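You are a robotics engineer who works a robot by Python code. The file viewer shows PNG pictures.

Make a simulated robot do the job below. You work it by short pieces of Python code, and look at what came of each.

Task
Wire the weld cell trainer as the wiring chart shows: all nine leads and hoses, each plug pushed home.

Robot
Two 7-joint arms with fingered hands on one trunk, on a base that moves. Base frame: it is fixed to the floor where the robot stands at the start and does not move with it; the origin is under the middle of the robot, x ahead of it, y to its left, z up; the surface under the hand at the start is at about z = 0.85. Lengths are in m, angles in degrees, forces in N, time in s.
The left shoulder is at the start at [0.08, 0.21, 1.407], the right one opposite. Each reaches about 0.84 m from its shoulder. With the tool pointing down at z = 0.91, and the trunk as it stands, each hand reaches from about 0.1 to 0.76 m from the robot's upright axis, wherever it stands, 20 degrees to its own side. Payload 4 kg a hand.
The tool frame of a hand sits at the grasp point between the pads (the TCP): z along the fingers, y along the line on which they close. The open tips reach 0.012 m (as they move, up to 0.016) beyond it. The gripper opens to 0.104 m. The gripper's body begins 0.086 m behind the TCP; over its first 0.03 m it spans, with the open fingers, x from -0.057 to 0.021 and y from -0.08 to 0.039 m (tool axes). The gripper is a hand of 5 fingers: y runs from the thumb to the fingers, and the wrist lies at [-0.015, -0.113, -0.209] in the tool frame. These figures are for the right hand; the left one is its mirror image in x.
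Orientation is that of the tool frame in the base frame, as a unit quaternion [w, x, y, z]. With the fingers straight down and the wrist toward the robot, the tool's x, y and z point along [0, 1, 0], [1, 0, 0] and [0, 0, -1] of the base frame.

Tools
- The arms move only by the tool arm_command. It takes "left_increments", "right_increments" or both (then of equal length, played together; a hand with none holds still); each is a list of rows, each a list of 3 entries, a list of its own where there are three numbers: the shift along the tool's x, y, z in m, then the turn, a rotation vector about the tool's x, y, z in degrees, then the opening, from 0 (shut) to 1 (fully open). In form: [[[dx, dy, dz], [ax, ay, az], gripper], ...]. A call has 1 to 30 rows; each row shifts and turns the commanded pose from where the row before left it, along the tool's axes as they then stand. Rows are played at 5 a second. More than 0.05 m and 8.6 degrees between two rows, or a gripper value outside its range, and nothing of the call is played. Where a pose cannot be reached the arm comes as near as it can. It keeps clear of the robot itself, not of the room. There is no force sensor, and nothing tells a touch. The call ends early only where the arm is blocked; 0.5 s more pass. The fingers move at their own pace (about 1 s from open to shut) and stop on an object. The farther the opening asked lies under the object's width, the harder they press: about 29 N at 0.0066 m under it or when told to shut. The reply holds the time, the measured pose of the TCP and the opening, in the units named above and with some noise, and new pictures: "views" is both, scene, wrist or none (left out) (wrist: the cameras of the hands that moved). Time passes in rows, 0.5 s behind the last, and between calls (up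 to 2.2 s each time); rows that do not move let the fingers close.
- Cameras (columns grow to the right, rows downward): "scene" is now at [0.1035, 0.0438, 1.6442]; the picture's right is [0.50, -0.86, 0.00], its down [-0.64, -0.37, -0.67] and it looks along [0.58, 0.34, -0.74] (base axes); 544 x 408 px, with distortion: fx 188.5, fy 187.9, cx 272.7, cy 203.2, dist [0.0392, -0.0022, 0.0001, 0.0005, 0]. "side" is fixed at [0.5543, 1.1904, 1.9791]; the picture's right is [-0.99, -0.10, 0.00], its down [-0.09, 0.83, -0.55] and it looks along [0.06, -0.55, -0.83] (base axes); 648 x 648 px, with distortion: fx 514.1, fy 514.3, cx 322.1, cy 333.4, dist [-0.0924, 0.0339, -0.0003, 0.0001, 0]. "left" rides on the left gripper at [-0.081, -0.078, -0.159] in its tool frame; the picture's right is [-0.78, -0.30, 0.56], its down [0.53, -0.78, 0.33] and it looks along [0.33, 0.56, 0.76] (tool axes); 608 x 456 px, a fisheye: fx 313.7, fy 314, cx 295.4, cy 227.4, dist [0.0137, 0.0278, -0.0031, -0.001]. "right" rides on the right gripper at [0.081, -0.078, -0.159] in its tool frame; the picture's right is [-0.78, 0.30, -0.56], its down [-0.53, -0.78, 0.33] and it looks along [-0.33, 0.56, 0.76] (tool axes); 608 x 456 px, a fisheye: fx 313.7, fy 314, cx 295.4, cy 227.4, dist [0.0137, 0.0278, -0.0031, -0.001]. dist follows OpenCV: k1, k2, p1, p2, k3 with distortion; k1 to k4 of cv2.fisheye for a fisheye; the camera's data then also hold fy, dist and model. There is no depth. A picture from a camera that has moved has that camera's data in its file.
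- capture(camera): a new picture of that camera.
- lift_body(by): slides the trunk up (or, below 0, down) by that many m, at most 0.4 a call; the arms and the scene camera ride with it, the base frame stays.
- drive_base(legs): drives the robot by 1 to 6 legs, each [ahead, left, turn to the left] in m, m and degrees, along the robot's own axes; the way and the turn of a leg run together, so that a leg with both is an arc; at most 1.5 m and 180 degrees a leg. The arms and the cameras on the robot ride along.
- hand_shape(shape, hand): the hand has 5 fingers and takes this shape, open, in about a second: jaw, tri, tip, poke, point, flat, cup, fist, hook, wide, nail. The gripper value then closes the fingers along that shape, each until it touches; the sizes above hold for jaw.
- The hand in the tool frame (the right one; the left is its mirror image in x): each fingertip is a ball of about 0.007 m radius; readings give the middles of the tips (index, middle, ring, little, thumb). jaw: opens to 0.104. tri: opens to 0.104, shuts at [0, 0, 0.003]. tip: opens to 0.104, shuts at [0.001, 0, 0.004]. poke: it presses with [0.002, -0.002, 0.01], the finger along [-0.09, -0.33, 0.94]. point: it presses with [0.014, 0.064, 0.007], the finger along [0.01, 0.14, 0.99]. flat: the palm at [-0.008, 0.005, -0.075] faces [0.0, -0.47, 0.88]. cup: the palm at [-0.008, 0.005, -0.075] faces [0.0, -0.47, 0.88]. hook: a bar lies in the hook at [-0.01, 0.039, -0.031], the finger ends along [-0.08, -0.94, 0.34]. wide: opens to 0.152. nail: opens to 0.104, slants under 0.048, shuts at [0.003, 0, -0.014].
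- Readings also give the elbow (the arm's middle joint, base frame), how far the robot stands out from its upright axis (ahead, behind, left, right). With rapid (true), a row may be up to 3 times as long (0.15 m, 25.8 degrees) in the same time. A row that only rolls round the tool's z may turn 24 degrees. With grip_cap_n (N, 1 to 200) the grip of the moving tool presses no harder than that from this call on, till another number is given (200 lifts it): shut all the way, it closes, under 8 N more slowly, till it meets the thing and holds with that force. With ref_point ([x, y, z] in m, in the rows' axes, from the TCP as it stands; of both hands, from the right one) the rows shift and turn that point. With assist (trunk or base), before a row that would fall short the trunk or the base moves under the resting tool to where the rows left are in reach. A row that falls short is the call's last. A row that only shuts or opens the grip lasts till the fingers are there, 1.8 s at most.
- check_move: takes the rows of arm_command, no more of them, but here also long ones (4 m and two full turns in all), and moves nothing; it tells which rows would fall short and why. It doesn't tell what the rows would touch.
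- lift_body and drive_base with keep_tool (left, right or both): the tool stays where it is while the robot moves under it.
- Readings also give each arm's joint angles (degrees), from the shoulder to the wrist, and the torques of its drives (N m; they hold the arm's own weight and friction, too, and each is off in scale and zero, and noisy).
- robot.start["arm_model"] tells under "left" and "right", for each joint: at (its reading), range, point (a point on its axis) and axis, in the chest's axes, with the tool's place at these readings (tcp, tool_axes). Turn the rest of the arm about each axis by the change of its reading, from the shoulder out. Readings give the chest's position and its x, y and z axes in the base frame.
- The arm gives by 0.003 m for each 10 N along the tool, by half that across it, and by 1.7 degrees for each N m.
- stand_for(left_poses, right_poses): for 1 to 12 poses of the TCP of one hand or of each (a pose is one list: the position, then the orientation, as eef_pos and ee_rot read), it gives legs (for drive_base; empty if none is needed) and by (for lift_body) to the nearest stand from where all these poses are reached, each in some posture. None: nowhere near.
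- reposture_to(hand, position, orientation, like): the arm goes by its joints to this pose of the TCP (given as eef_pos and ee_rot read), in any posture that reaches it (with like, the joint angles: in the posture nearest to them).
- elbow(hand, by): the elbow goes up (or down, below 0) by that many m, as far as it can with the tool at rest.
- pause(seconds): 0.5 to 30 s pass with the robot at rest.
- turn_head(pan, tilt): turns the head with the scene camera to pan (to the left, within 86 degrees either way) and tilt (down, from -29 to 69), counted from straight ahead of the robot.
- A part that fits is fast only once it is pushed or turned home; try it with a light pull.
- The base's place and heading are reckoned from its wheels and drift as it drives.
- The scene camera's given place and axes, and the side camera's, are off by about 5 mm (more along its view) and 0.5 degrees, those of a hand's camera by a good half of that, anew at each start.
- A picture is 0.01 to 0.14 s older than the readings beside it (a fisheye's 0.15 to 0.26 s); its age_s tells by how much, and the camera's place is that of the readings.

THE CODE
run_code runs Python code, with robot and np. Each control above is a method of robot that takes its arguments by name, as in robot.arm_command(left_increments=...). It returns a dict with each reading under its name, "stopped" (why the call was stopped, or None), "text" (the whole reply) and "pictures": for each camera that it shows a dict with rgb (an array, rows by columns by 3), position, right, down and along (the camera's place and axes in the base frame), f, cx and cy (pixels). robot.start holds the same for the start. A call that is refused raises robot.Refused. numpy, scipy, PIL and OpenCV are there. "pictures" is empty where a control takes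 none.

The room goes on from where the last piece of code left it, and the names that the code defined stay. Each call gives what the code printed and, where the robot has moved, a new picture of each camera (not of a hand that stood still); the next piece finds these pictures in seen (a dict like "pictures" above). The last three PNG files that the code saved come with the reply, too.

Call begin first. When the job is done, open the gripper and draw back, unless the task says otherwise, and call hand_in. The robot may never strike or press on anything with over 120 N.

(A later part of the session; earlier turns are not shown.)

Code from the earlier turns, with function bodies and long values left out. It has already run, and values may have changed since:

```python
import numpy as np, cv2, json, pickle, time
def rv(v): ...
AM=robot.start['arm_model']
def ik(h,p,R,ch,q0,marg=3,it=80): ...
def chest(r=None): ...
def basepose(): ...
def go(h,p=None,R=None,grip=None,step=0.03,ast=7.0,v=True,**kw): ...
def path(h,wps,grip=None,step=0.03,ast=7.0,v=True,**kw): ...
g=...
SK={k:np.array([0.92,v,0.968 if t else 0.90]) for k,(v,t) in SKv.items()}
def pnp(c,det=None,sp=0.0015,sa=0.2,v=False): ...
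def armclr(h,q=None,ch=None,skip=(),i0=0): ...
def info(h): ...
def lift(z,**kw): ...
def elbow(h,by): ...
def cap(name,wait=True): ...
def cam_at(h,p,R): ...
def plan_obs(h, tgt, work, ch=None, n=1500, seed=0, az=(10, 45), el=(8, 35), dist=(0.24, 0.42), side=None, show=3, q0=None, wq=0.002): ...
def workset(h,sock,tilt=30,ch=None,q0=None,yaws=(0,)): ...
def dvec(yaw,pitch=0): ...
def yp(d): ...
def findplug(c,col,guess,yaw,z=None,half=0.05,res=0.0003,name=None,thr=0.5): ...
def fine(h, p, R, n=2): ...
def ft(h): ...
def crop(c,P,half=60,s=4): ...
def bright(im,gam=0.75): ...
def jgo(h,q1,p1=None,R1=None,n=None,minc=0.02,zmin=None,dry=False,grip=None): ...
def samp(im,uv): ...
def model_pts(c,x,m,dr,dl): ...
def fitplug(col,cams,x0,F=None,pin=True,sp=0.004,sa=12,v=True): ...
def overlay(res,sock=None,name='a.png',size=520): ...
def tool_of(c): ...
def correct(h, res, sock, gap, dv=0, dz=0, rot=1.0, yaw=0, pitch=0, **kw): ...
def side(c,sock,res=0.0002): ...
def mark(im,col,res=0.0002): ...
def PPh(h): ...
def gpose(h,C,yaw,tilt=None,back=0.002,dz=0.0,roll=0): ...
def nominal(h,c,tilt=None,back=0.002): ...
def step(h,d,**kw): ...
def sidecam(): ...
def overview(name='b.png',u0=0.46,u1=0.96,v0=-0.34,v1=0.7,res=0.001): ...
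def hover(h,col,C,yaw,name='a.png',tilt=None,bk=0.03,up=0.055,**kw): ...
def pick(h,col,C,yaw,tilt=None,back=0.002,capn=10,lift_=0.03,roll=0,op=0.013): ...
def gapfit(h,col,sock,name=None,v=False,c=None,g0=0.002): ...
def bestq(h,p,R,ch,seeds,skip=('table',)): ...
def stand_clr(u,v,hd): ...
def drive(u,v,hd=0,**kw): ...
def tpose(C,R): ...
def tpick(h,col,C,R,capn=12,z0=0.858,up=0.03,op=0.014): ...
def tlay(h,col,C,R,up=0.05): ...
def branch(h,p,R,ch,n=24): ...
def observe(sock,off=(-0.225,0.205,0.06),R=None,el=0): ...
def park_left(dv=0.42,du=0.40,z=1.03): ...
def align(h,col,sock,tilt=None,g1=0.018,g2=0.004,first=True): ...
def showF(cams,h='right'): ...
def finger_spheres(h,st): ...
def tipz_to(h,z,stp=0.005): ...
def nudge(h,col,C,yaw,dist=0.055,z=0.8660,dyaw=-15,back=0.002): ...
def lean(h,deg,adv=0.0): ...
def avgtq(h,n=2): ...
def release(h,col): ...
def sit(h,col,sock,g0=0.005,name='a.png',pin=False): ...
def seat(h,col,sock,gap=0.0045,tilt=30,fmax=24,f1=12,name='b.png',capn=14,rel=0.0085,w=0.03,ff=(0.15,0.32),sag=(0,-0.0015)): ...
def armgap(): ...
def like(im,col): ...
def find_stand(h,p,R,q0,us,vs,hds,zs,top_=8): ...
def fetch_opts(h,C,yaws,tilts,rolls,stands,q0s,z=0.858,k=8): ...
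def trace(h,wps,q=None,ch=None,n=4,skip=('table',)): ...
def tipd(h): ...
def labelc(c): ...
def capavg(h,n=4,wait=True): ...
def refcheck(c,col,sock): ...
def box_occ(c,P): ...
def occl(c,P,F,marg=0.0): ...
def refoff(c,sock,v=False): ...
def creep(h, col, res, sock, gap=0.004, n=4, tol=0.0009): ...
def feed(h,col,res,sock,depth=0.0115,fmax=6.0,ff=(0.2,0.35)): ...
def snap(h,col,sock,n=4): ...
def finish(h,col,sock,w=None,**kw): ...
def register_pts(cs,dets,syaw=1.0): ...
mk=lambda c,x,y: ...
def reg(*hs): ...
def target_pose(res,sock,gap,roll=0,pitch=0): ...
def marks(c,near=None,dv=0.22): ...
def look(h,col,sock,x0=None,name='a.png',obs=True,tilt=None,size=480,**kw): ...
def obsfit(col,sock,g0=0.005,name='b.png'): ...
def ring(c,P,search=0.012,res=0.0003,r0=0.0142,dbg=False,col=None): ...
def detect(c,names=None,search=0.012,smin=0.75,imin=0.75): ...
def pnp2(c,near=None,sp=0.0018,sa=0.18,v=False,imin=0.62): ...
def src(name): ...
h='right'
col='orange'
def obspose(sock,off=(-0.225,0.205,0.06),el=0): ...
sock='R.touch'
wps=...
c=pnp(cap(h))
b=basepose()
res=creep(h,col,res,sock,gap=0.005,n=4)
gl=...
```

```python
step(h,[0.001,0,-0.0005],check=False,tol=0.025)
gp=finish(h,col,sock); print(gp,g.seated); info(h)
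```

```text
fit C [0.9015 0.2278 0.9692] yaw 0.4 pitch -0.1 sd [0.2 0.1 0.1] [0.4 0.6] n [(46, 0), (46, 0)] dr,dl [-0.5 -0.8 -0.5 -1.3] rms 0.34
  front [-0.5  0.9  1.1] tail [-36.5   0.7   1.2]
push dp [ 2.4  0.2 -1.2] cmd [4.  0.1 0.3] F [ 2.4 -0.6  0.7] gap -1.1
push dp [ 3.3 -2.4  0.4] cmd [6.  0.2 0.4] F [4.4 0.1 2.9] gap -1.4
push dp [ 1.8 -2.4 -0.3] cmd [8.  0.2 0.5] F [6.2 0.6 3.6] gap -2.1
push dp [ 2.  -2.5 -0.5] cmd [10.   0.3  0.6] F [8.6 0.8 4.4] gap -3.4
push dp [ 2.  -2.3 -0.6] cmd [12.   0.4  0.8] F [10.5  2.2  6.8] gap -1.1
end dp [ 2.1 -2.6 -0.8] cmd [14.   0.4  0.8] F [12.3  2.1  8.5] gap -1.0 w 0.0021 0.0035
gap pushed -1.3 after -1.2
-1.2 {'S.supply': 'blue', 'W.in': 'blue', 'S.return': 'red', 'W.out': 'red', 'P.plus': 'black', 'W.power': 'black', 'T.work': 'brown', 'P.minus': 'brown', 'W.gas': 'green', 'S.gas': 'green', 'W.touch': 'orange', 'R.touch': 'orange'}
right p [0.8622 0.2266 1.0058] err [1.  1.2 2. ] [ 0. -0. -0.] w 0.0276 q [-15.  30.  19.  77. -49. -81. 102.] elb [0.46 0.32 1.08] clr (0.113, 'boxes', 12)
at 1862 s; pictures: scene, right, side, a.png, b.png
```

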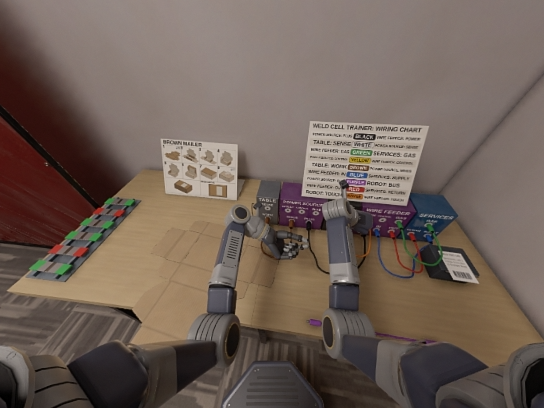

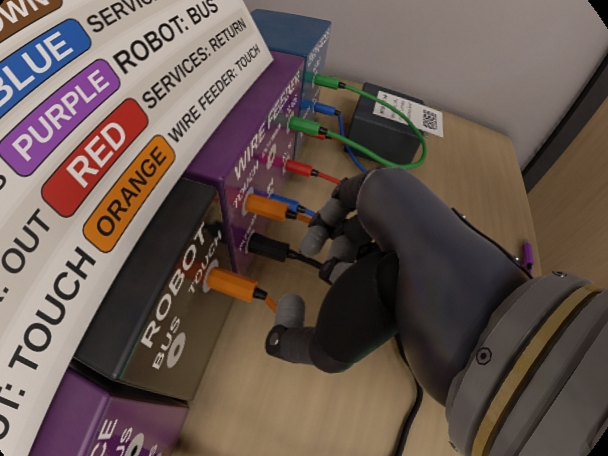

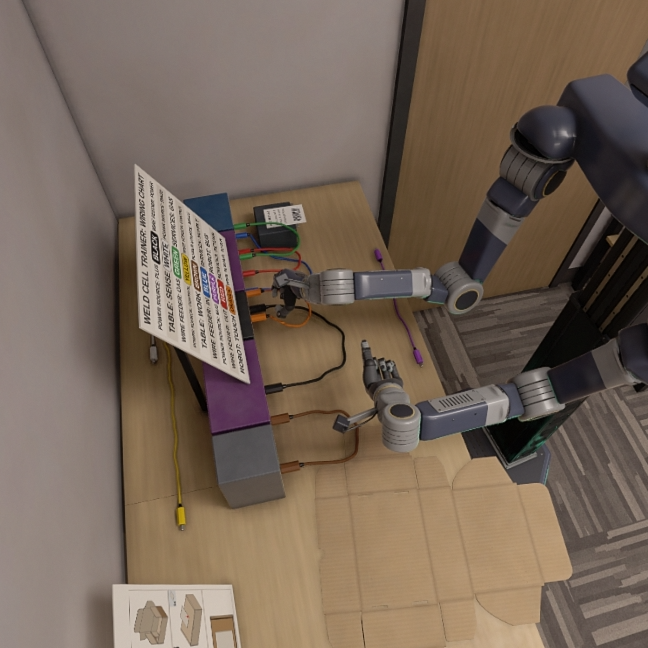

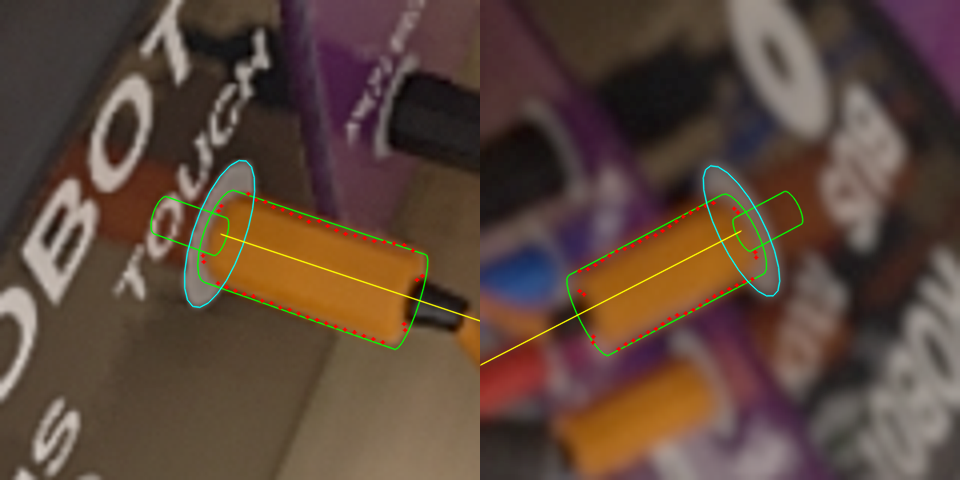

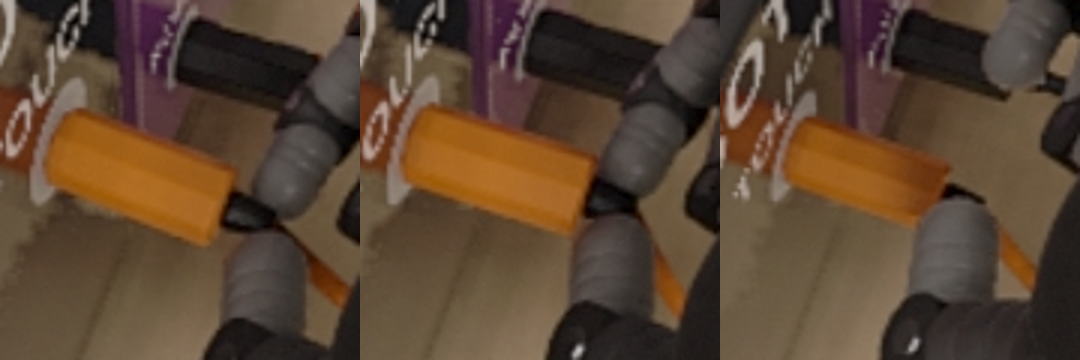

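```python
step(h,[-0.05,0,0.02]); park_left(dv=0.40,du=0.36,z=1.06)
go(h,*gpose(h,[0.76,0.28,1.03],45,22,0))
drive(0.06,0.52,5); go(h,*gpose(h,[0.70,0.32,1.01],65,22,0)); reg()
col='purple'; C=np.array([0.527,0.36,0.858]); yaw=90
trace(h,[gpose(h,[0.60,0.33,0.97],80,24,0),gpose(h,C,yaw,24,0.03,0.055),gpose(h,C,yaw,24,0.005),gpose(h,[0.65,0.48,0.86],yaw,24,0.005)])
fp=hover(h,col,C,yaw,tilt=24)
```

```text
way: clearance (0.137, 'boxes', 15) to other arm 0.106 lowest 1.054
left p [0.5218 0.9076 1.0581] err [ 0.  -0.3 -1.9] [ 0.2  0.1 -0.1] w 0.0087 q [  24.   13.   31.  120.   22. -103.  -22.] elb [0.32 0.7  1.05] clr (0.135, 'card', 23)
right p [0.7641 0.2797 1.0176] err [ 1.7 -1.3  1.5] [ 0.1 -0.  -0. ] w 0.0276 q [-14.   9.  18. 109. -18. -78.  54.] elb [0.36 0.28 1.05] clr (0.173, 'table', 23)
base [0.0616 0.5203 5.2917] (0.044, 'bench') []
right p [0.7007 0.3203 0.9976] err [-1.2 -1.5  1.5] [ 0.2  0.2 -0.2] w 0.0276 q [ -3.  29.  19.  81.   0. -67.  21.] elb [0.28 0.35 1.08] clr (0.218, 'table', 12)
register n [16] shift mm [1.6 1.  0.7] yaw -0.38 rms 0.2
register n [16] shift mm [-0.1  0.   0.1] yaw -0.0 rms 0.2
base [0.065  0.527  4.9127]
   [0.601 0.333 0.956] [ -0.  11.  20.  94.  21. -68.   1.] 0.0 (0.273, 'boxes', 1)
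   [0.528 0.333 0.899] [  2.  -2.  22.  95.  34. -64. -18.] 0.0 (0.27, 'card', 29)
   [0.528 0.358 0.844] [ -1.  -4.  18.  86.  36. -52. -19.] 0.0 (0.242, 'card', 29)
   [0.651 0.478 0.846] [-10.  20.  10.  61.  19. -42.   3.] 0.0001 (0.131, 'card', 29)
right p [0.5296 0.3328 0.9012] err [ 1.6 -0.1  2. ] [-0.  0. -0.] w 0.0302 q [  3.  -2.  21.  95.  35. -65. -18.] elb [0.13 0.33 1.05] clr (0.119, 'table', 12)
pnp n 9 rms 0.029 dp mm [-1.   0.2  0.1] da [0.1  0.01 0.09]
purple at [0.5256 0.361  0.858 ] yaw 89.3 len 38.8 wid 17.6
at 1877 s; pictures: scene, right, left, side, a.png
```

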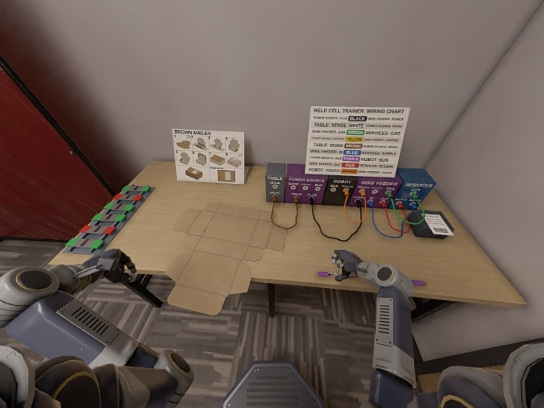

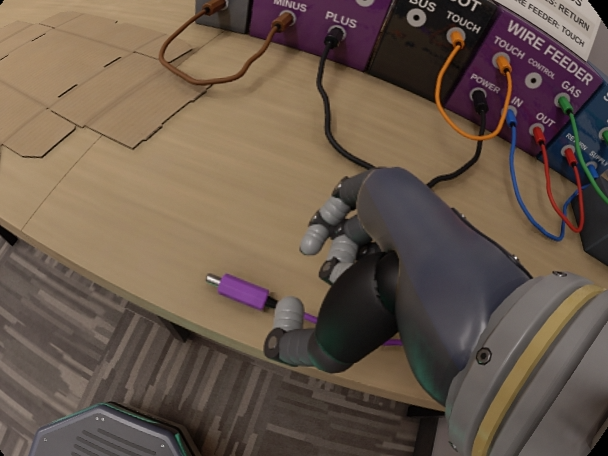

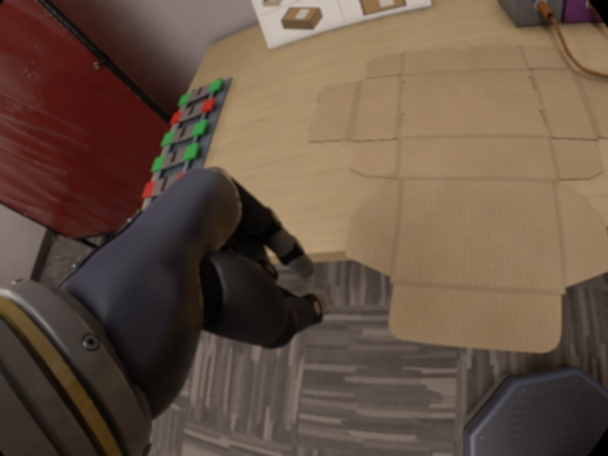

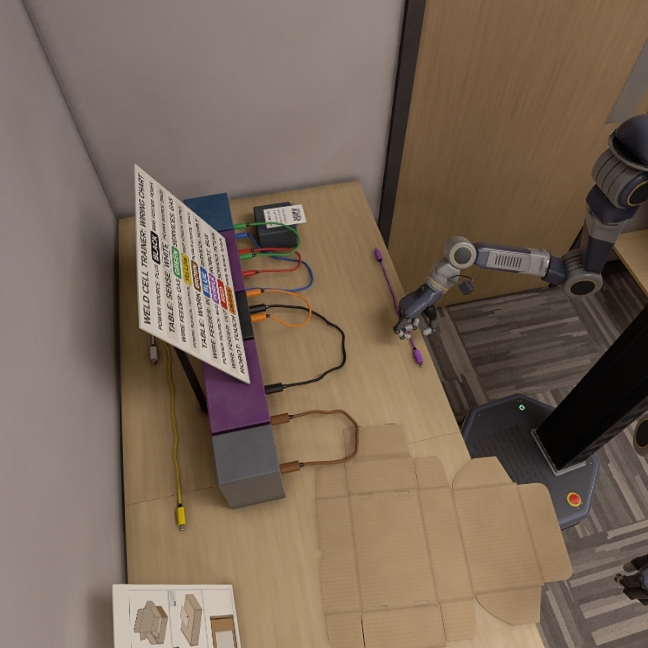

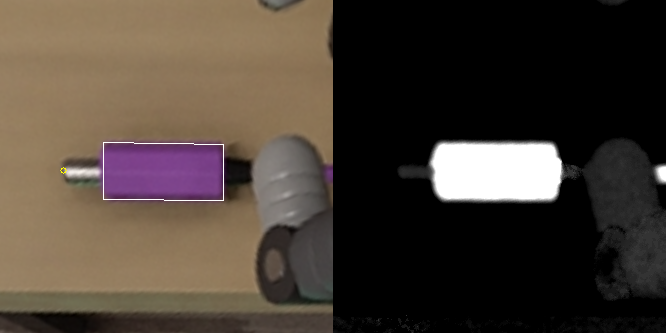

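```python
pick(h,col,fp[0],fp[1],tilt=24,back=0.002,lift_=0.02); print(tipd(h))
wps=[gpose(h,[0.60,0.375,0.885],75,24,0),gpose(h,[0.655,0.42,0.885],72,24,0),gpose(h,[0.662,0.472,0.875],85,24,0)]
path(h,wps,step=0.010,ast=4); print(tipd(h)); overview()
```

```text
dz -0.001 tips z [0.8575 0.8583] F [-0.1 -1.2 -2.2]
held (0.0132, [0.0034, 0.0122, -0.0134], [0.0023, -0.0168, -0.0146])
right p [0.5281 0.3593 0.862 ] err [ 0.8 -2.4 -0.2] [0.1 0.1 0. ] w 0.0101 q [  0.  -4.  18.  90.  34. -55. -16.] elb [0.12 0.33 1.05] clr (0.08, 'table', 12)
lifted (0.0101, [0.0023, 0.0126, -0.0129], [0.0034, -0.014, -0.0151])
0.0267
right p [0.6619 0.4717 0.8613] err [-1.3 -3.   0.1] [-0.4 -0.1 -0.1] w 0.0106 q [ -9.  20.   7.  64.  14. -43.  12.] elb [0.24 0.35 1.06] clr (0.08, 'table', 12)
0.0267
at 1892 s; pictures: scene, right, side, b.png
```

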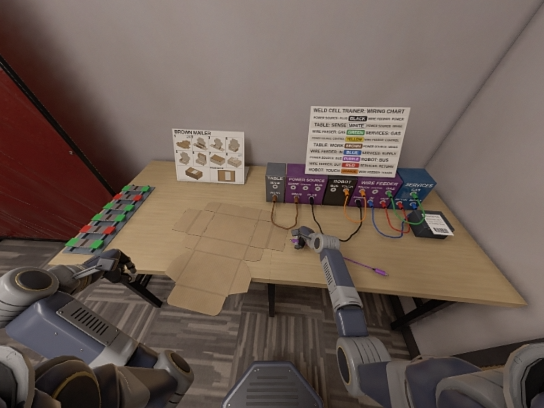

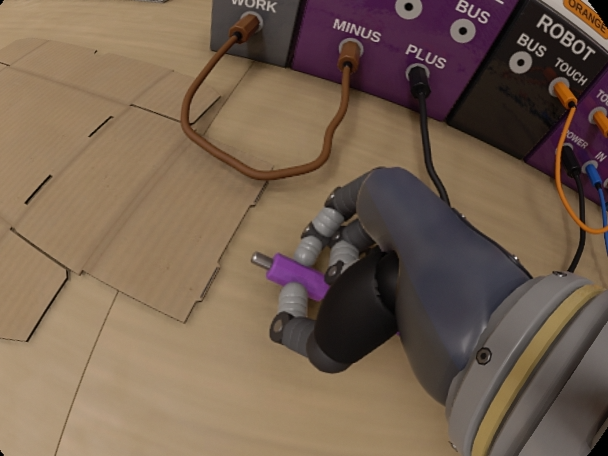

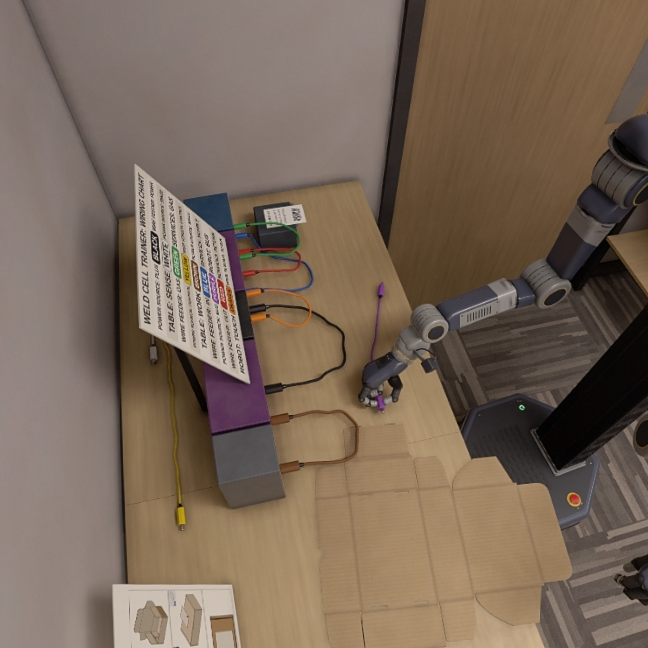

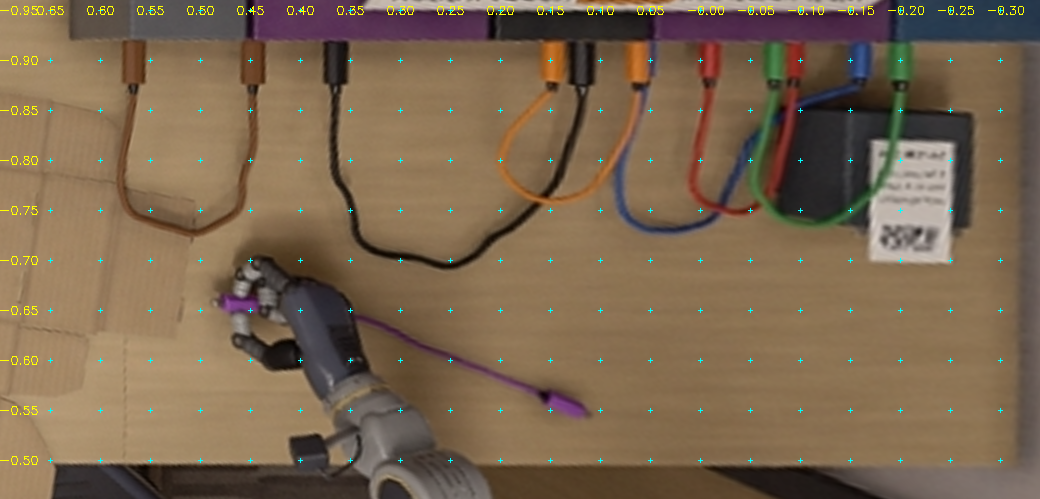

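```python
go(h,*gpose(h,[0.660,0.474,0.8605],85,24,0),step=0.004,check=False)
go(h,grip=0.30,v=False); step(h,[0,0,0.05],step=0.008); go(h,*gpose(h,[0.68,0.40,1.0],50,24,0))
c=overview(); print(findplug(c,col,[0.555,0.135],-113,name='a.png'), findplug(c,col,[0.66,0.46],85))
C=np.array([0.555,0.135,0.858]); yaw=-113
p,R=gpose(h,C,yaw,28,0.005)
find_stand(h,p,R,[-6,40,84,75,-84,-93,145],[0.14,0.2,0.25],[0.42,0.47,0.52,0.57,0.62],[10,20,30,40],[1.28,1.32])
```

```text
right p [0.6618 0.4745 0.8472] err [ 0.5 -2.3  0.5] [-0.4 -0.1 -0.1] w 0.0108 q [ -9.  20.   7.  62.  14. -40.  12.] elb [0.24 0.35 1.06] clr (0.067, 'table', 12)
right p [0.6817 0.4014 0.9854] err [-0.9 -0.2 -0.8] [-0.  -0.3 -0.1] w 0.0318 q [-15.  22.  11.  85. -19. -66.  57.] elb [0.25 0.36 1.06] clr (0.204, 'table', 12)
purple at [0.5563 0.1368 0.858 ] yaw -113.8 len 44.9 wid 16.6
purple at [0.6588 0.4686 0.858 ] yaw 83.1 len 42.1 wid 17.2
(array([0.5563, 0.1368, 0.858 ]), -113.84681745482803) (array([0.6588, 0.4686, 0.858 ]), 83.08311225233335)
(45, 0.25, 0.62, 40, 1.32, array([ 54.,  54., 102.,  59.,  68.,  70., -30.]), (0.057, 'table', 12), (0.045, 'leg'))
(44, 0.25, 0.62, 40, 1.28, array([ 51.,  59., 103.,  67.,  67.,  71., -36.]), (0.057, 'table', 12), (0.045, 'leg'))
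(42, 0.25, 0.62, 30, 1.32, array([ 37.,  54., 104.,  62.,  70.,  73., -28.]), (0.057, 'table', 12), (0.037, 'leg'))
(41, 0.25, 0.62, 30, 1.28, array([ 34.,  59., 104.,  69.,  69.,  74., -33.]), (0.057, 'table', 12), (0.037, 'leg'))
(40, 0.2, 0.57, 40, 1.32, array([ 44.,  56., 105.,  59.,  68.,  75., -24.]), (0.057, 'table', 12), (0.089, 'leg'))
(40, 0.25, 0.57, 40, 1.28, array([ 40.,  58., 107.,  76.,  72.,  71., -36.]), (0.057, 'table', 12), (0.04, 'leg'))
(40, 0.25, 0.57, 40, 1.32, array([ 42.,  53., 107.,  69.,  73.,  70., -31.]), (0.057, 'table', 12), (0.04, 'leg'))
(39, 0.2, 0.57, 40, 1.28, array([ 41.,  60., 105.,  67.,  67.,  76., -29.]), (0.057, 'table', 12), (0.089, 'leg'))
at 1898 s; pictures: scene, right, side, b.png, a.png
```

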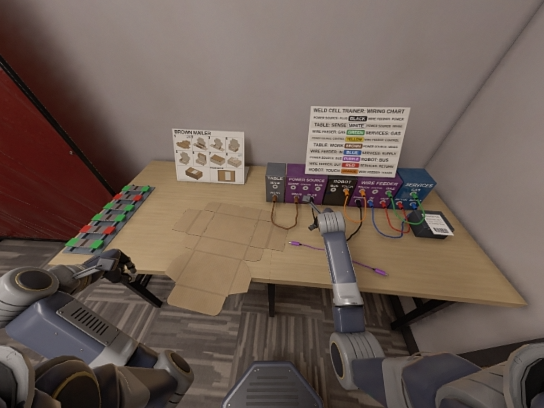

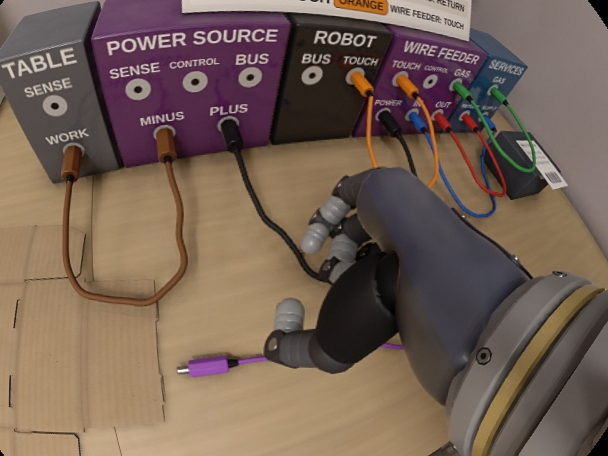

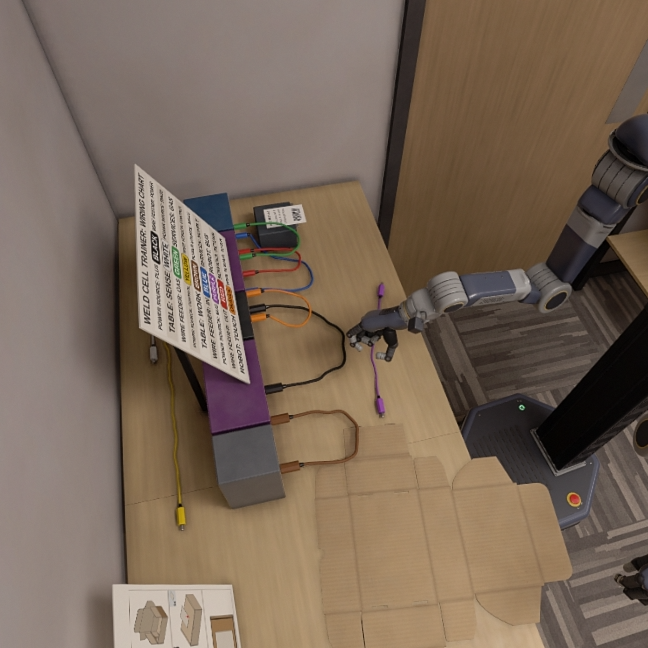

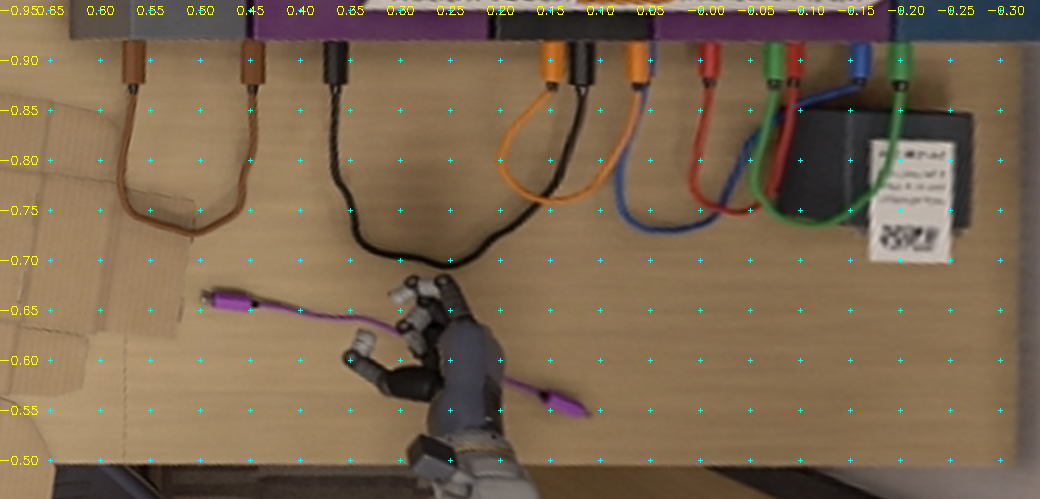

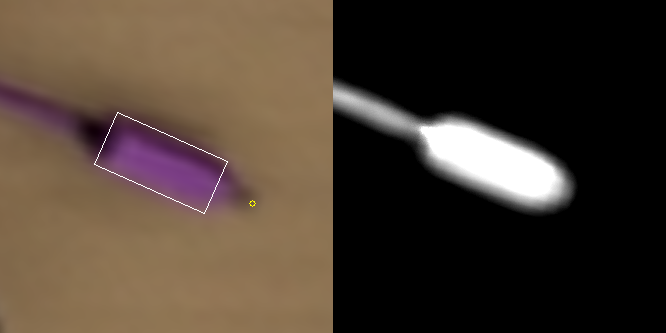

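```python
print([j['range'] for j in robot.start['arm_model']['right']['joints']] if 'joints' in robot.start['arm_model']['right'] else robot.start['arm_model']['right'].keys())
print(src('ik')[1]); print(src('chest')[1]); print(src('stand_clr')[1]); print(src('fetch_opts')[1] if src('fetch_opts') else '')
```

```text
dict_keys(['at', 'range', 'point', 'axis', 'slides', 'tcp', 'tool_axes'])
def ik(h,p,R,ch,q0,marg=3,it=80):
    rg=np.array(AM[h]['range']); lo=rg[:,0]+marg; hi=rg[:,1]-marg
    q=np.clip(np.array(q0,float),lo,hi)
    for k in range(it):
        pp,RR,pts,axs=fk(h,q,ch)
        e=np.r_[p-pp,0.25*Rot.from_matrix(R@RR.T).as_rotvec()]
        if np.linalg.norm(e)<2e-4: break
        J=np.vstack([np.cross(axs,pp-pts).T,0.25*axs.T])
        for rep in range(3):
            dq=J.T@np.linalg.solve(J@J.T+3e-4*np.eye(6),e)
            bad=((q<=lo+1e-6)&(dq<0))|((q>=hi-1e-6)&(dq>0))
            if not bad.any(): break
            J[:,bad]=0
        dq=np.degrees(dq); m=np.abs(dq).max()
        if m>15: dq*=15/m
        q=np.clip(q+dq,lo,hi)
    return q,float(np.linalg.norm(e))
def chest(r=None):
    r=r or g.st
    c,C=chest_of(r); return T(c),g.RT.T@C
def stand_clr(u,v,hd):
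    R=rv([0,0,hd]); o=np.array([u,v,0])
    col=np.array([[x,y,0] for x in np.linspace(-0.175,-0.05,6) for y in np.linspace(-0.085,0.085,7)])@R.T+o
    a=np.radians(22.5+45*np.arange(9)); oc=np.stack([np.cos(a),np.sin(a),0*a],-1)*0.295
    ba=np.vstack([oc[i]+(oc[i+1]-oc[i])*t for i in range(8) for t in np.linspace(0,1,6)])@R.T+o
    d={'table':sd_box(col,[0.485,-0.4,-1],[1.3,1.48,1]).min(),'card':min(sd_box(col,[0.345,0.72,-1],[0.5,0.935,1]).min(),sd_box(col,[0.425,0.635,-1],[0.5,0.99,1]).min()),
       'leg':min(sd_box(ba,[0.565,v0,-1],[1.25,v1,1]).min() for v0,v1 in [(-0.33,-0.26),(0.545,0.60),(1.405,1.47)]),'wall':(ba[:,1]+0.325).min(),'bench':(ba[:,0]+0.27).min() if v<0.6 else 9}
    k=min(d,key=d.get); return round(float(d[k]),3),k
at 1898 s; pictures: none, as the robot has not moved
```

```python
print(AM['right']['range'])
def stands(h,p,R,q0,us,vs,hds,zs,top_=8,cond=lambda q:q[5]<0):
    c0,C0=chest(); b=basepose(); out=[]; rg=np.array(AM[h]['range'])
    for u in us:
      for v in vs:
        for hd in hds:
          sc=stand_clr(u,v,hd)
          if sc[0]<0.03: continue
          for z in zs:
            Q=rv([0,0,hd-b[2]]); ch=(np.array([u,v,z]),Q@C0); bestq=None
            for marg in (40,30,22,15,8):
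                q,e=ik(h,p,R,ch,q0,marg=marg)
                if e<1e-3 and cond(q): bestq=q; break
            if bestq is not None: out.append((round(float(np.minimum(q-rg[:,0],rg[:,1]-q).min())),u,v,hd,z,q.round(0).tolist(),armclr(h,q,ch,(),14),sc))
    out.sort(key=lambda x:-x[0])
    for o in out[:top_]: print(o)
    return out
o=stands(h,p,R,[-6,40,84,75,-84,-93,145],[0.14,0.2,0.25],[0.42,0.47,0.52,0.57],[10,20,30,40],[1.28,1.33],top_=16)
```

```text
[[-107.0, 107.0], [-66.0, 124.0], [-147.0, 147.0], [2.0, 147.0], [-164.0, 164.0], [-115.0, 115.0], [-172.0, 172.0]]
(30, 0.25, 0.57, 40, 1.28, [36.0, 44.0, 91.0, 76.0, -90.0, -85.0, 142.0], (0.103, 'table', 14), (0.04, 'leg'))
(24, 0.2, 0.57, 40, 1.28, [40.0, 45.0, 82.0, 67.0, -89.0, -91.0, 148.0], (0.103, 'table', 14), (0.089, 'leg'))
(23, 0.25, 0.52, 40, 1.28, [22.0, 39.0, 94.0, 83.0, -83.0, -92.0, 144.0], (0.103, 'table', 14), (0.035, 'leg'))
(23, 0.25, 0.57, 40, 1.33, [40.0, 35.0, 82.0, 67.0, -80.0, -87.0, 149.0], (0.103, 'table', 14), (0.04, 'leg'))
(22, 0.2, 0.52, 40, 1.28, [27.0, 45.0, 91.0, 75.0, -90.0, -92.0, 150.0], (0.103, 'table', 14), (0.084, 'leg'))
(22, 0.25, 0.47, 40, 1.28, [8.0, 40.0, 103.0, 89.0, -83.0, -93.0, 147.0], (0.103, 'table', 14), (0.034, 'leg'))
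(22, 0.25, 0.52, 40, 1.33, [26.0, 43.0, 103.0, 75.0, -90.0, -80.0, 150.0], (0.103, 'table', 14), (0.035, 'leg'))
(20, 0.2, 0.57, 30, 1.28, [24.0, 45.0, 82.0, 67.0, -88.0, -95.0, 152.0], (0.103, 'table', 14), (0.073, 'leg'))
(17, 0.2, 0.52, 30, 1.28, [12.0, 43.0, 87.0, 74.0, -85.0, -98.0, 154.0], (0.103, 'table', 14), (0.073, 'leg'))
(17, 0.25, 0.47, 40, 1.33, [7.0, 31.0, 99.0, 80.0, -73.0, -95.0, 155.0], (0.103, 'table', 14), (0.034, 'leg'))
(16, 0.2, 0.47, 40, 1.28, [14.0, 40.0, 92.0, 80.0, -82.0, -99.0, 153.0], (0.103, 'table', 14), (0.084, 'leg'))
(16, 0.2, 0.57, 40, 1.33, [44.0, 42.0, 81.0, 57.0, -87.0, -88.0, 156.0], (0.103, 'table', 14), (0.089, 'leg'))
(16, 0.25, 0.57, 10, 1.28, [-7.0, 43.0, 85.0, 72.0, -85.0, -99.0, 156.0], (0.103, 'table', 14), (0.035, 'leg'))
(15, 0.14, 0.57, 40, 1.28, [45.0, 49.0, 75.0, 53.0, -90.0, -96.0, 157.0], (0.103, 'table', 14), (0.129, 'bench'))
(15, 0.2, 0.42, 40, 1.28, [2.0, 43.0, 100.0, 85.0, -84.0, -100.0, 157.0], (0.103, 'table', 14), (0.091, 'leg'))
(15, 0.2, 0.52, 40, 1.33, [30.0, 39.0, 86.0, 65.0, -83.0, -91.0, 157.0], (0.103, 'table', 14), (0.084, 'leg'))
at 1898 s; pictures: none, as the robot has not moved
```

```python
go(h,*gpose(h,[0.68,0.36,1.06],10,24,0))
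drive(0.245,0.57,5,keep_tool='right'); drive(0.245,0.57,36,keep_tool='right'); lift(1.29,keep_tool='right')
go(h,*gpose(h,[0.76,0.33,1.02],25,24,0)); reg()
wps=[gpose(h,[0.70,0.26,1.0],-20,26,0),gpose(h,[0.62,0.20,0.97],-70,28,0),gpose(h,C,yaw,28,0.03,0.055),gpose(h,C,yaw,28,0.005)]
trace(h,wps); info(h)
```

```text
right p [0.6806 0.3569 1.047 ] err [-2.4 -2.6  0.8] [-0.  -0.2 -0.1] w 0.0318 q [-21.  35.  13.  80. -46. -91.  92.] elb [0.3  0.4  1.09] clr (0.243, 'table', 23)
base [0.2457 0.5723 4.8127] (0.047, 'leg') []
base [ 0.2448  0.5729 36.7127] (0.025, 'leg') []
chest [0.2485 0.5748 1.3006] ['right hand out of reach, approached as far as the arm can: row 1']
right p [0.7624 0.3323 1.0053] err [-0.6  2.  -0.9] [-0.2 -0.1 -0.1] w 0.0318 q [ -0.  -6.  52. 128. -11. -84.  57.] elb [0.39 0.44 1.01] clr (0.116, 'table', 23)
register n [9] shift mm [ -6.3 -14.2   0.4] yaw -0.91 rms 0.05
register n [10] shift mm [-0.1 -0.   0.1] yaw -0.01 rms 0.06
base [ 0.2436  0.5694 35.6946]
   [0.703 0.258 0.986] [  -0.   -5.   46.  123.  -38. -100.   96.] 0.0001 (0.177, 'card', 23)
   [0.62  0.196 0.956] [   9.    8.   53.  108.  -56. -112.  121.] 0.0001 (0.146, 'card', 23)
   [0.564 0.159 0.899] [  31.   27.   63.   83.  -68. -110.  144.] 0.0 (0.144, 'boxes', 14)
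   [0.555 0.136 0.844] [  37.   27.   64.   73.  -66. -101.  150.] 0.0 (0.15, 'boxes', 14)
right p [0.7576 0.3204 1.0057] err [-0.3  1.8 -1. ] [-0.2 -0.1 -0.1] w 0.0318 q [ -0.  -6.  52. 128. -11. -84.  57.] elb [0.39 0.43 1.01] clr (0.118, 'table', 23)
at 1912 s; pictures: scene, right, left, side
```

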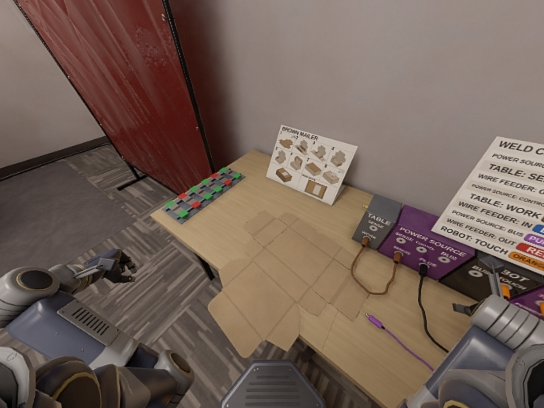

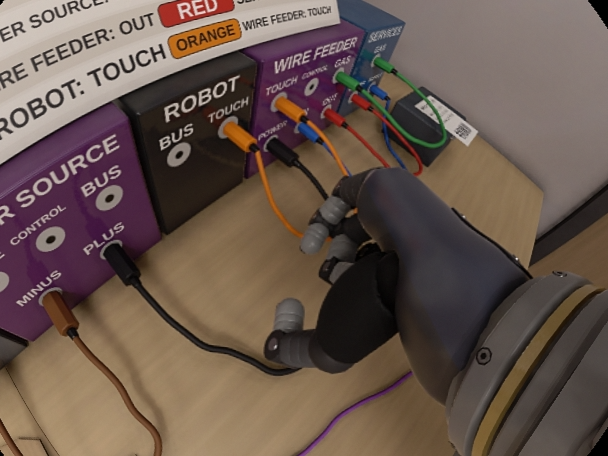

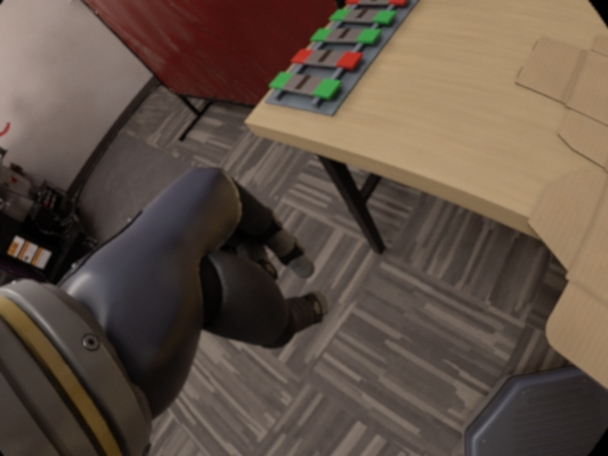

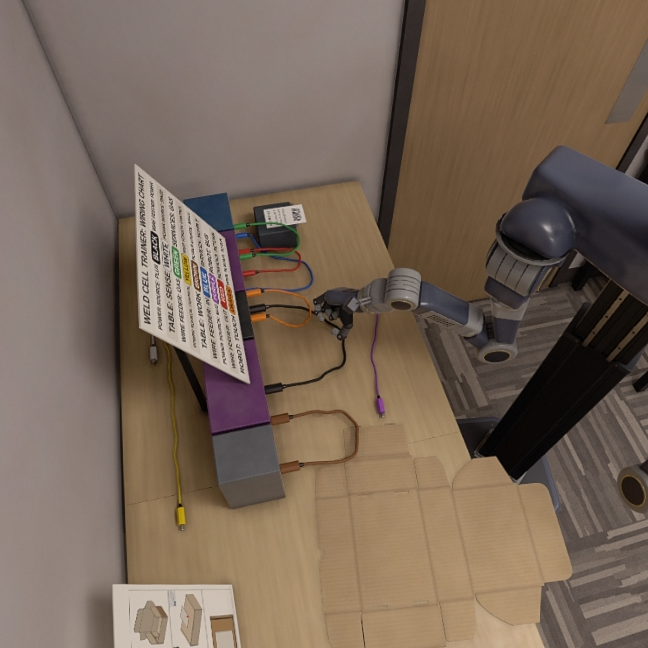

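```python
path(h,[gpose(h,[0.72,0.25,1.0],-20,24,0),gpose(h,[0.64,0.19,0.96],-70,26,0)])
C=np.array([0.5563,0.1368,0.858]); yaw=-113.8
fp=hover(h,col,C,yaw,tilt=28)
```

```text
right p [0.6395 0.1863 0.9465] err [-0.7 -0.2  0.2] [0. 0. 0.] w 0.0318 q [  10.   16.   59.  102.  -60. -106.  117.] elb [0.49 0.49 1.01] clr (0.096, 'table', 23)
right p [0.5653 0.1605 0.9001] err [-0.7 -0.7  0.6] [0.1 0.  0.3] w 0.0305 q [  26.   36.   77.   83.  -79. -102.  142.] elb [0.6  0.5  1.05] clr (0.112, 'table', 12)
purple at [0.5572 0.1358 0.858 ] yaw -112.5 len 39.4 wid 18.9
at 1918 s; pictures: scene, right, side, a.png
```

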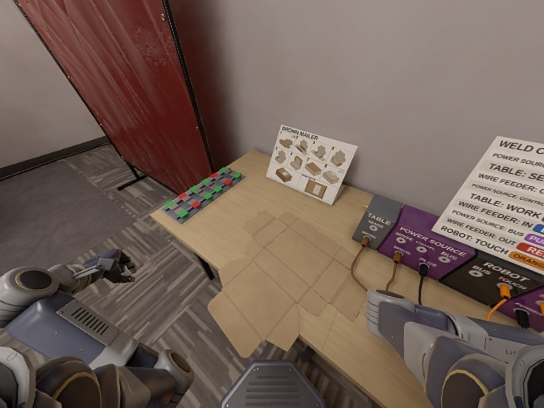

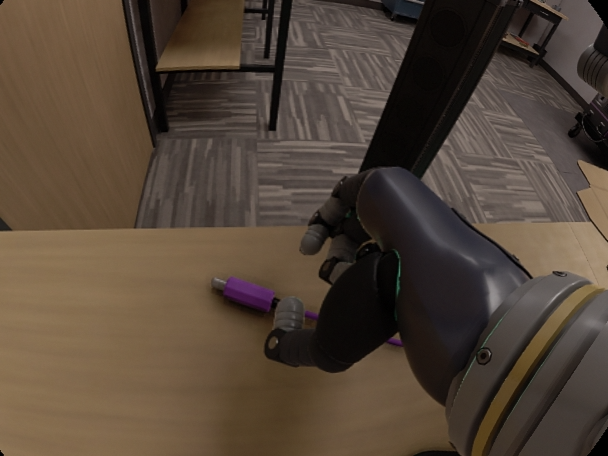

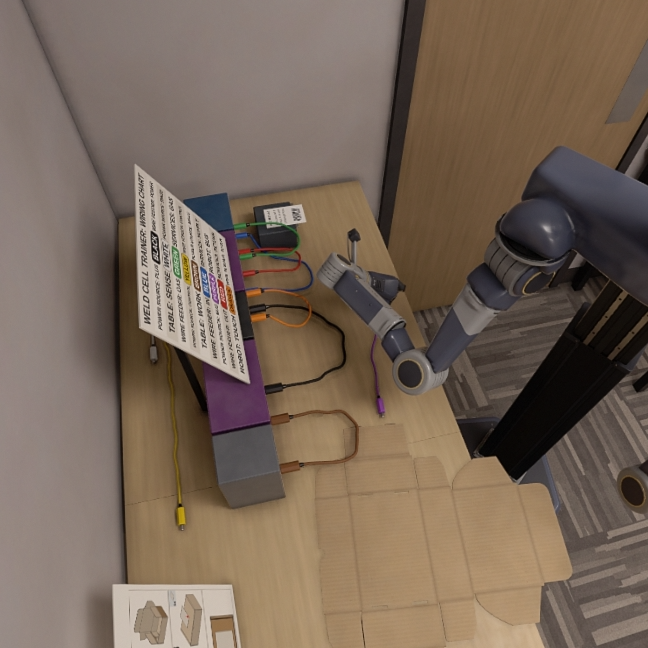

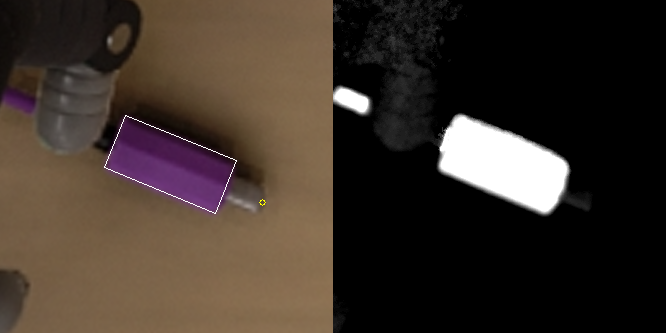

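```python
pick(h,col,fp[0],fp[1],tilt=28,back=0.005); print(tipd(h))
```

```text
dz 0.001 tips z [0.8578 0.8586] F [-0.8  0.  -3.4]
held (0.0113, [0.0032, 0.0112, -0.0143], [0.003, -0.0152, -0.0149])
right p [0.5584 0.1367 0.8738] err [ 1.7 -0.6 -0.7] [ 0.1 -0.2  0.2] w 0.0108 q [ 32.  34.  76.  77. -77. -97. 143.] elb [0.6  0.48 1.05] clr (0.087, 'table', 12)
lifted (0.0108, [0.003, 0.0119, -0.0127], [0.003, -0.0152, -0.0149])
0.0272
at 1927 s; pictures: scene, right, side
```

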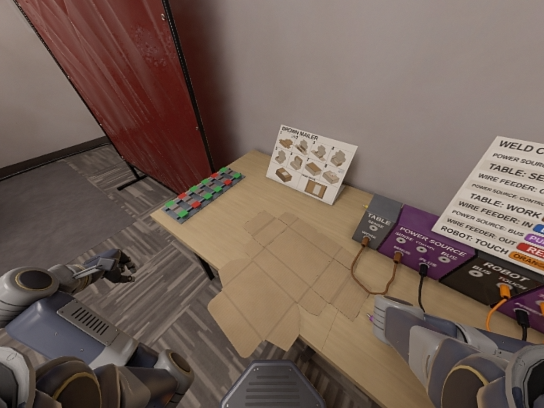

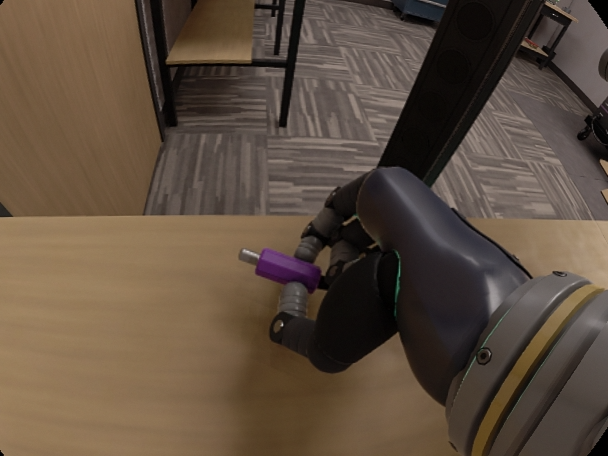

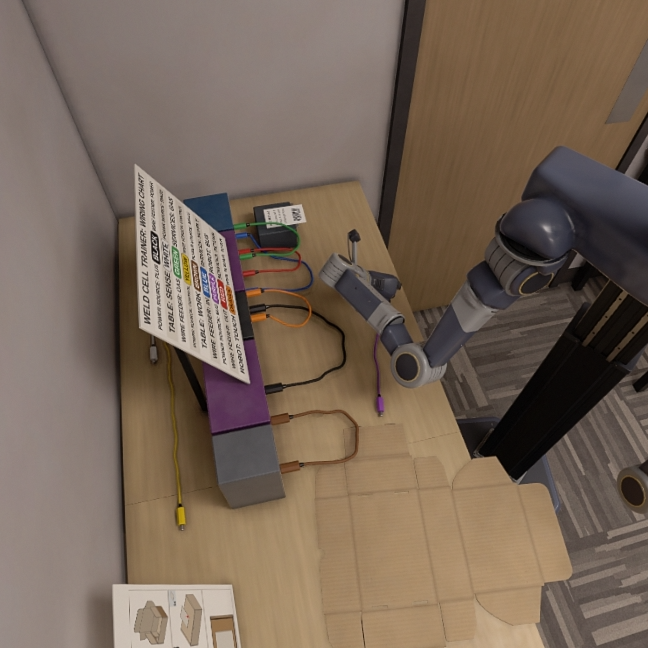

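```python
sock='R.bus'
go(h,grip=0.0,grip_cap_n=11,v=False)
wps=[gpose(h,[0.615,0.17,0.93],-95,28,0),gpose(h,[0.70,0.21,0.975],-55,28,0),gpose(h,[0.77,0.265,0.985],-15,28,0)]
path(h,wps,step=0.012,ast=4); print(tipd(h))
drive(0.225,0.525,10,keep_tool='right'); lift(1.335,keep_tool='right')
go(h,*gpose(h,SK[sock]+[-0.10,0.003,0.008],0,28,0),step=0.012,ast=4); reg(); print(tipd(h)); info(h); overview()
```

```text
right p [0.773  0.2624 0.9709] err [-0.4 -0.6 -0.6] [-0.2 -0.1 -0. ] w 0.0118 q [-16.   9.  67. 112. -44. -85.  89.] elb [0.44 0.49 1.  ] clr (0.096, 'table', 23)
0.0272
base [0.2246 0.5267 9.2946] (0.041, 'leg') []
chest [0.2309 0.5265 1.3339] []
right p [0.8241 0.2895 0.9649] err [ 0.3 -1.5  2.4] [ 0.2 -0.4 -0.2] w 0.0114 q [-33.  26.  44.  84. -55. -76.  98.] elb [0.42 0.42 1.06] clr (0.126, 'boxes', 15)
register n [6] shift mm [ 2.5 10.  -1.5] yaw 1.0 rms 0.12
register n [6] shift mm [ 0.1 -0.  -0.1] yaw 0.02 rms 0.07
base [ 0.2224  0.5242 10.3182]
0.0263
right p [0.8259 0.298  0.9634] err [ 0.2 -1.3  2.6] [ 0.2 -0.4 -0.2] w 0.0114 q [-33.  26.  44.  84. -55. -76.  98.] elb [0.42 0.42 1.05] clr (0.124, 'boxes', 15)
at 1943 s; pictures: scene, right, left, side, b.png
```

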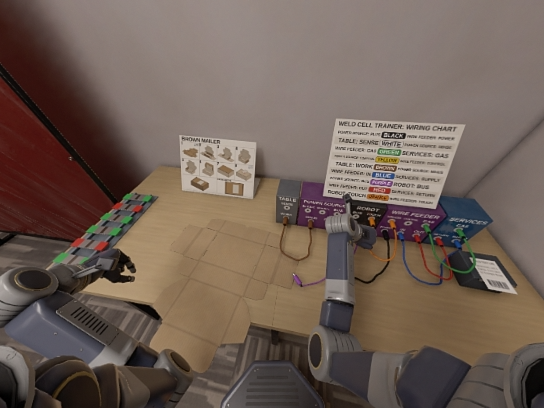

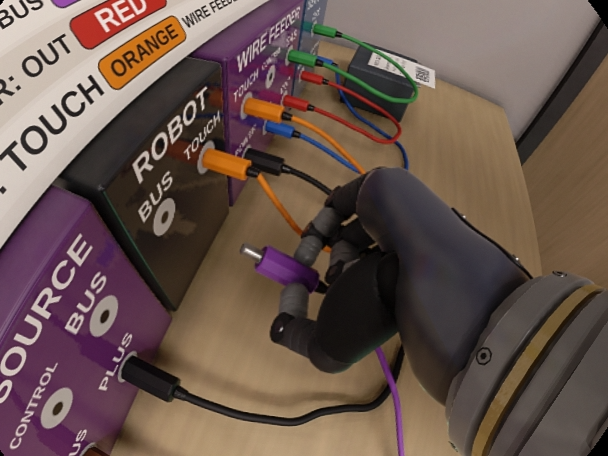

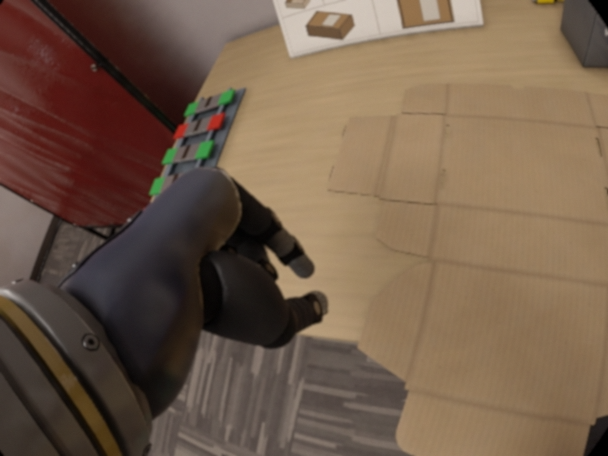

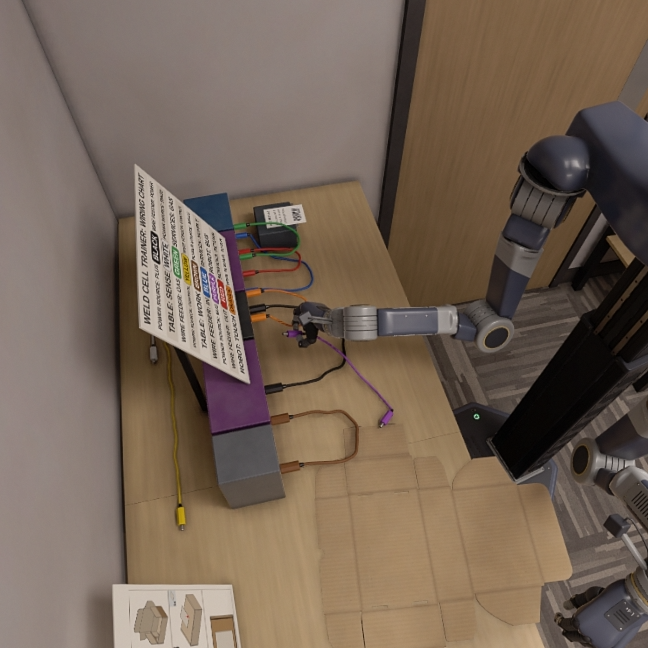

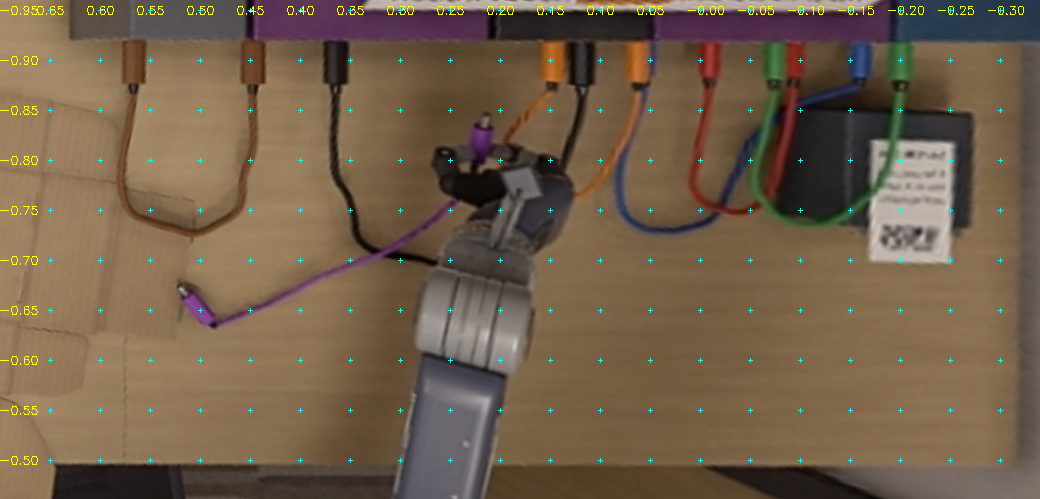

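```python
elbow(h,-0.02)
go(h,*gpose(h,SK[sock]+[-0.072,0.002,0.0],0,28,0),step=0.008,ast=4)
observe(sock,el=8); print(armgap())
g.inhand=None; c=pnp(cap(h)); res=look(h,col,sock,x0=nominal(h,c,16,0.005),size=560)
```

```text
right p [0.8266 0.2976 0.9631] err [ 0.8 -1.6  2.3] [ 0.2 -0.3 -0.1] w 0.0114 q [-26.  24.  33.  83. -51. -79. 100.] elb [0.42 0.4  1.06] clr (0.124, 'boxes', 15)
right p [0.8527 0.2903 0.9561] err [0.9 0.3 1.7] [ 0.1 -0.3 -0.1] w 0.0114 q [-22.  29.  33.  76. -54. -76. 101.] elb [0.45 0.41 1.06] clr (0.103, 'boxes', 15)
way: clearance (0.117, 'boxes', 15) to other arm 0.035 lowest 1.056
left p [0.6943 0.4827 1.058 ] err [-0.7 -0.9  2.1] [-0.  -0.1 -0.1] w 0.0087 q [ -35.   35.   32.   70.   44. -105.  102.] elb [0.4  0.67 1.08] clr (0.121, 'boxes', 15)
(0.035, (np.int64(33), np.int64(14)))
fit C [0.8545 0.292  0.9736] yaw -2.9 pitch 18.8 sd [0.1 0.2 0.4] [1.1 2. ] n [(28, 5), (21, 0)] dr,dl [-0.4 -2.1 -0.2  0.1] rms 0.54
  tip-socket mm [-37.2   1.5  15.3] yp [-2.9 18.8] in hand [ 6.1 -2.   0.9] [0.986 0.043 0.164] tips 0.0258 rings/marks [(5, 0), (3, 1)] off [ 0.1 -0.5  0.5]
at 1950 s; pictures: scene, right, left, side, a.png
```

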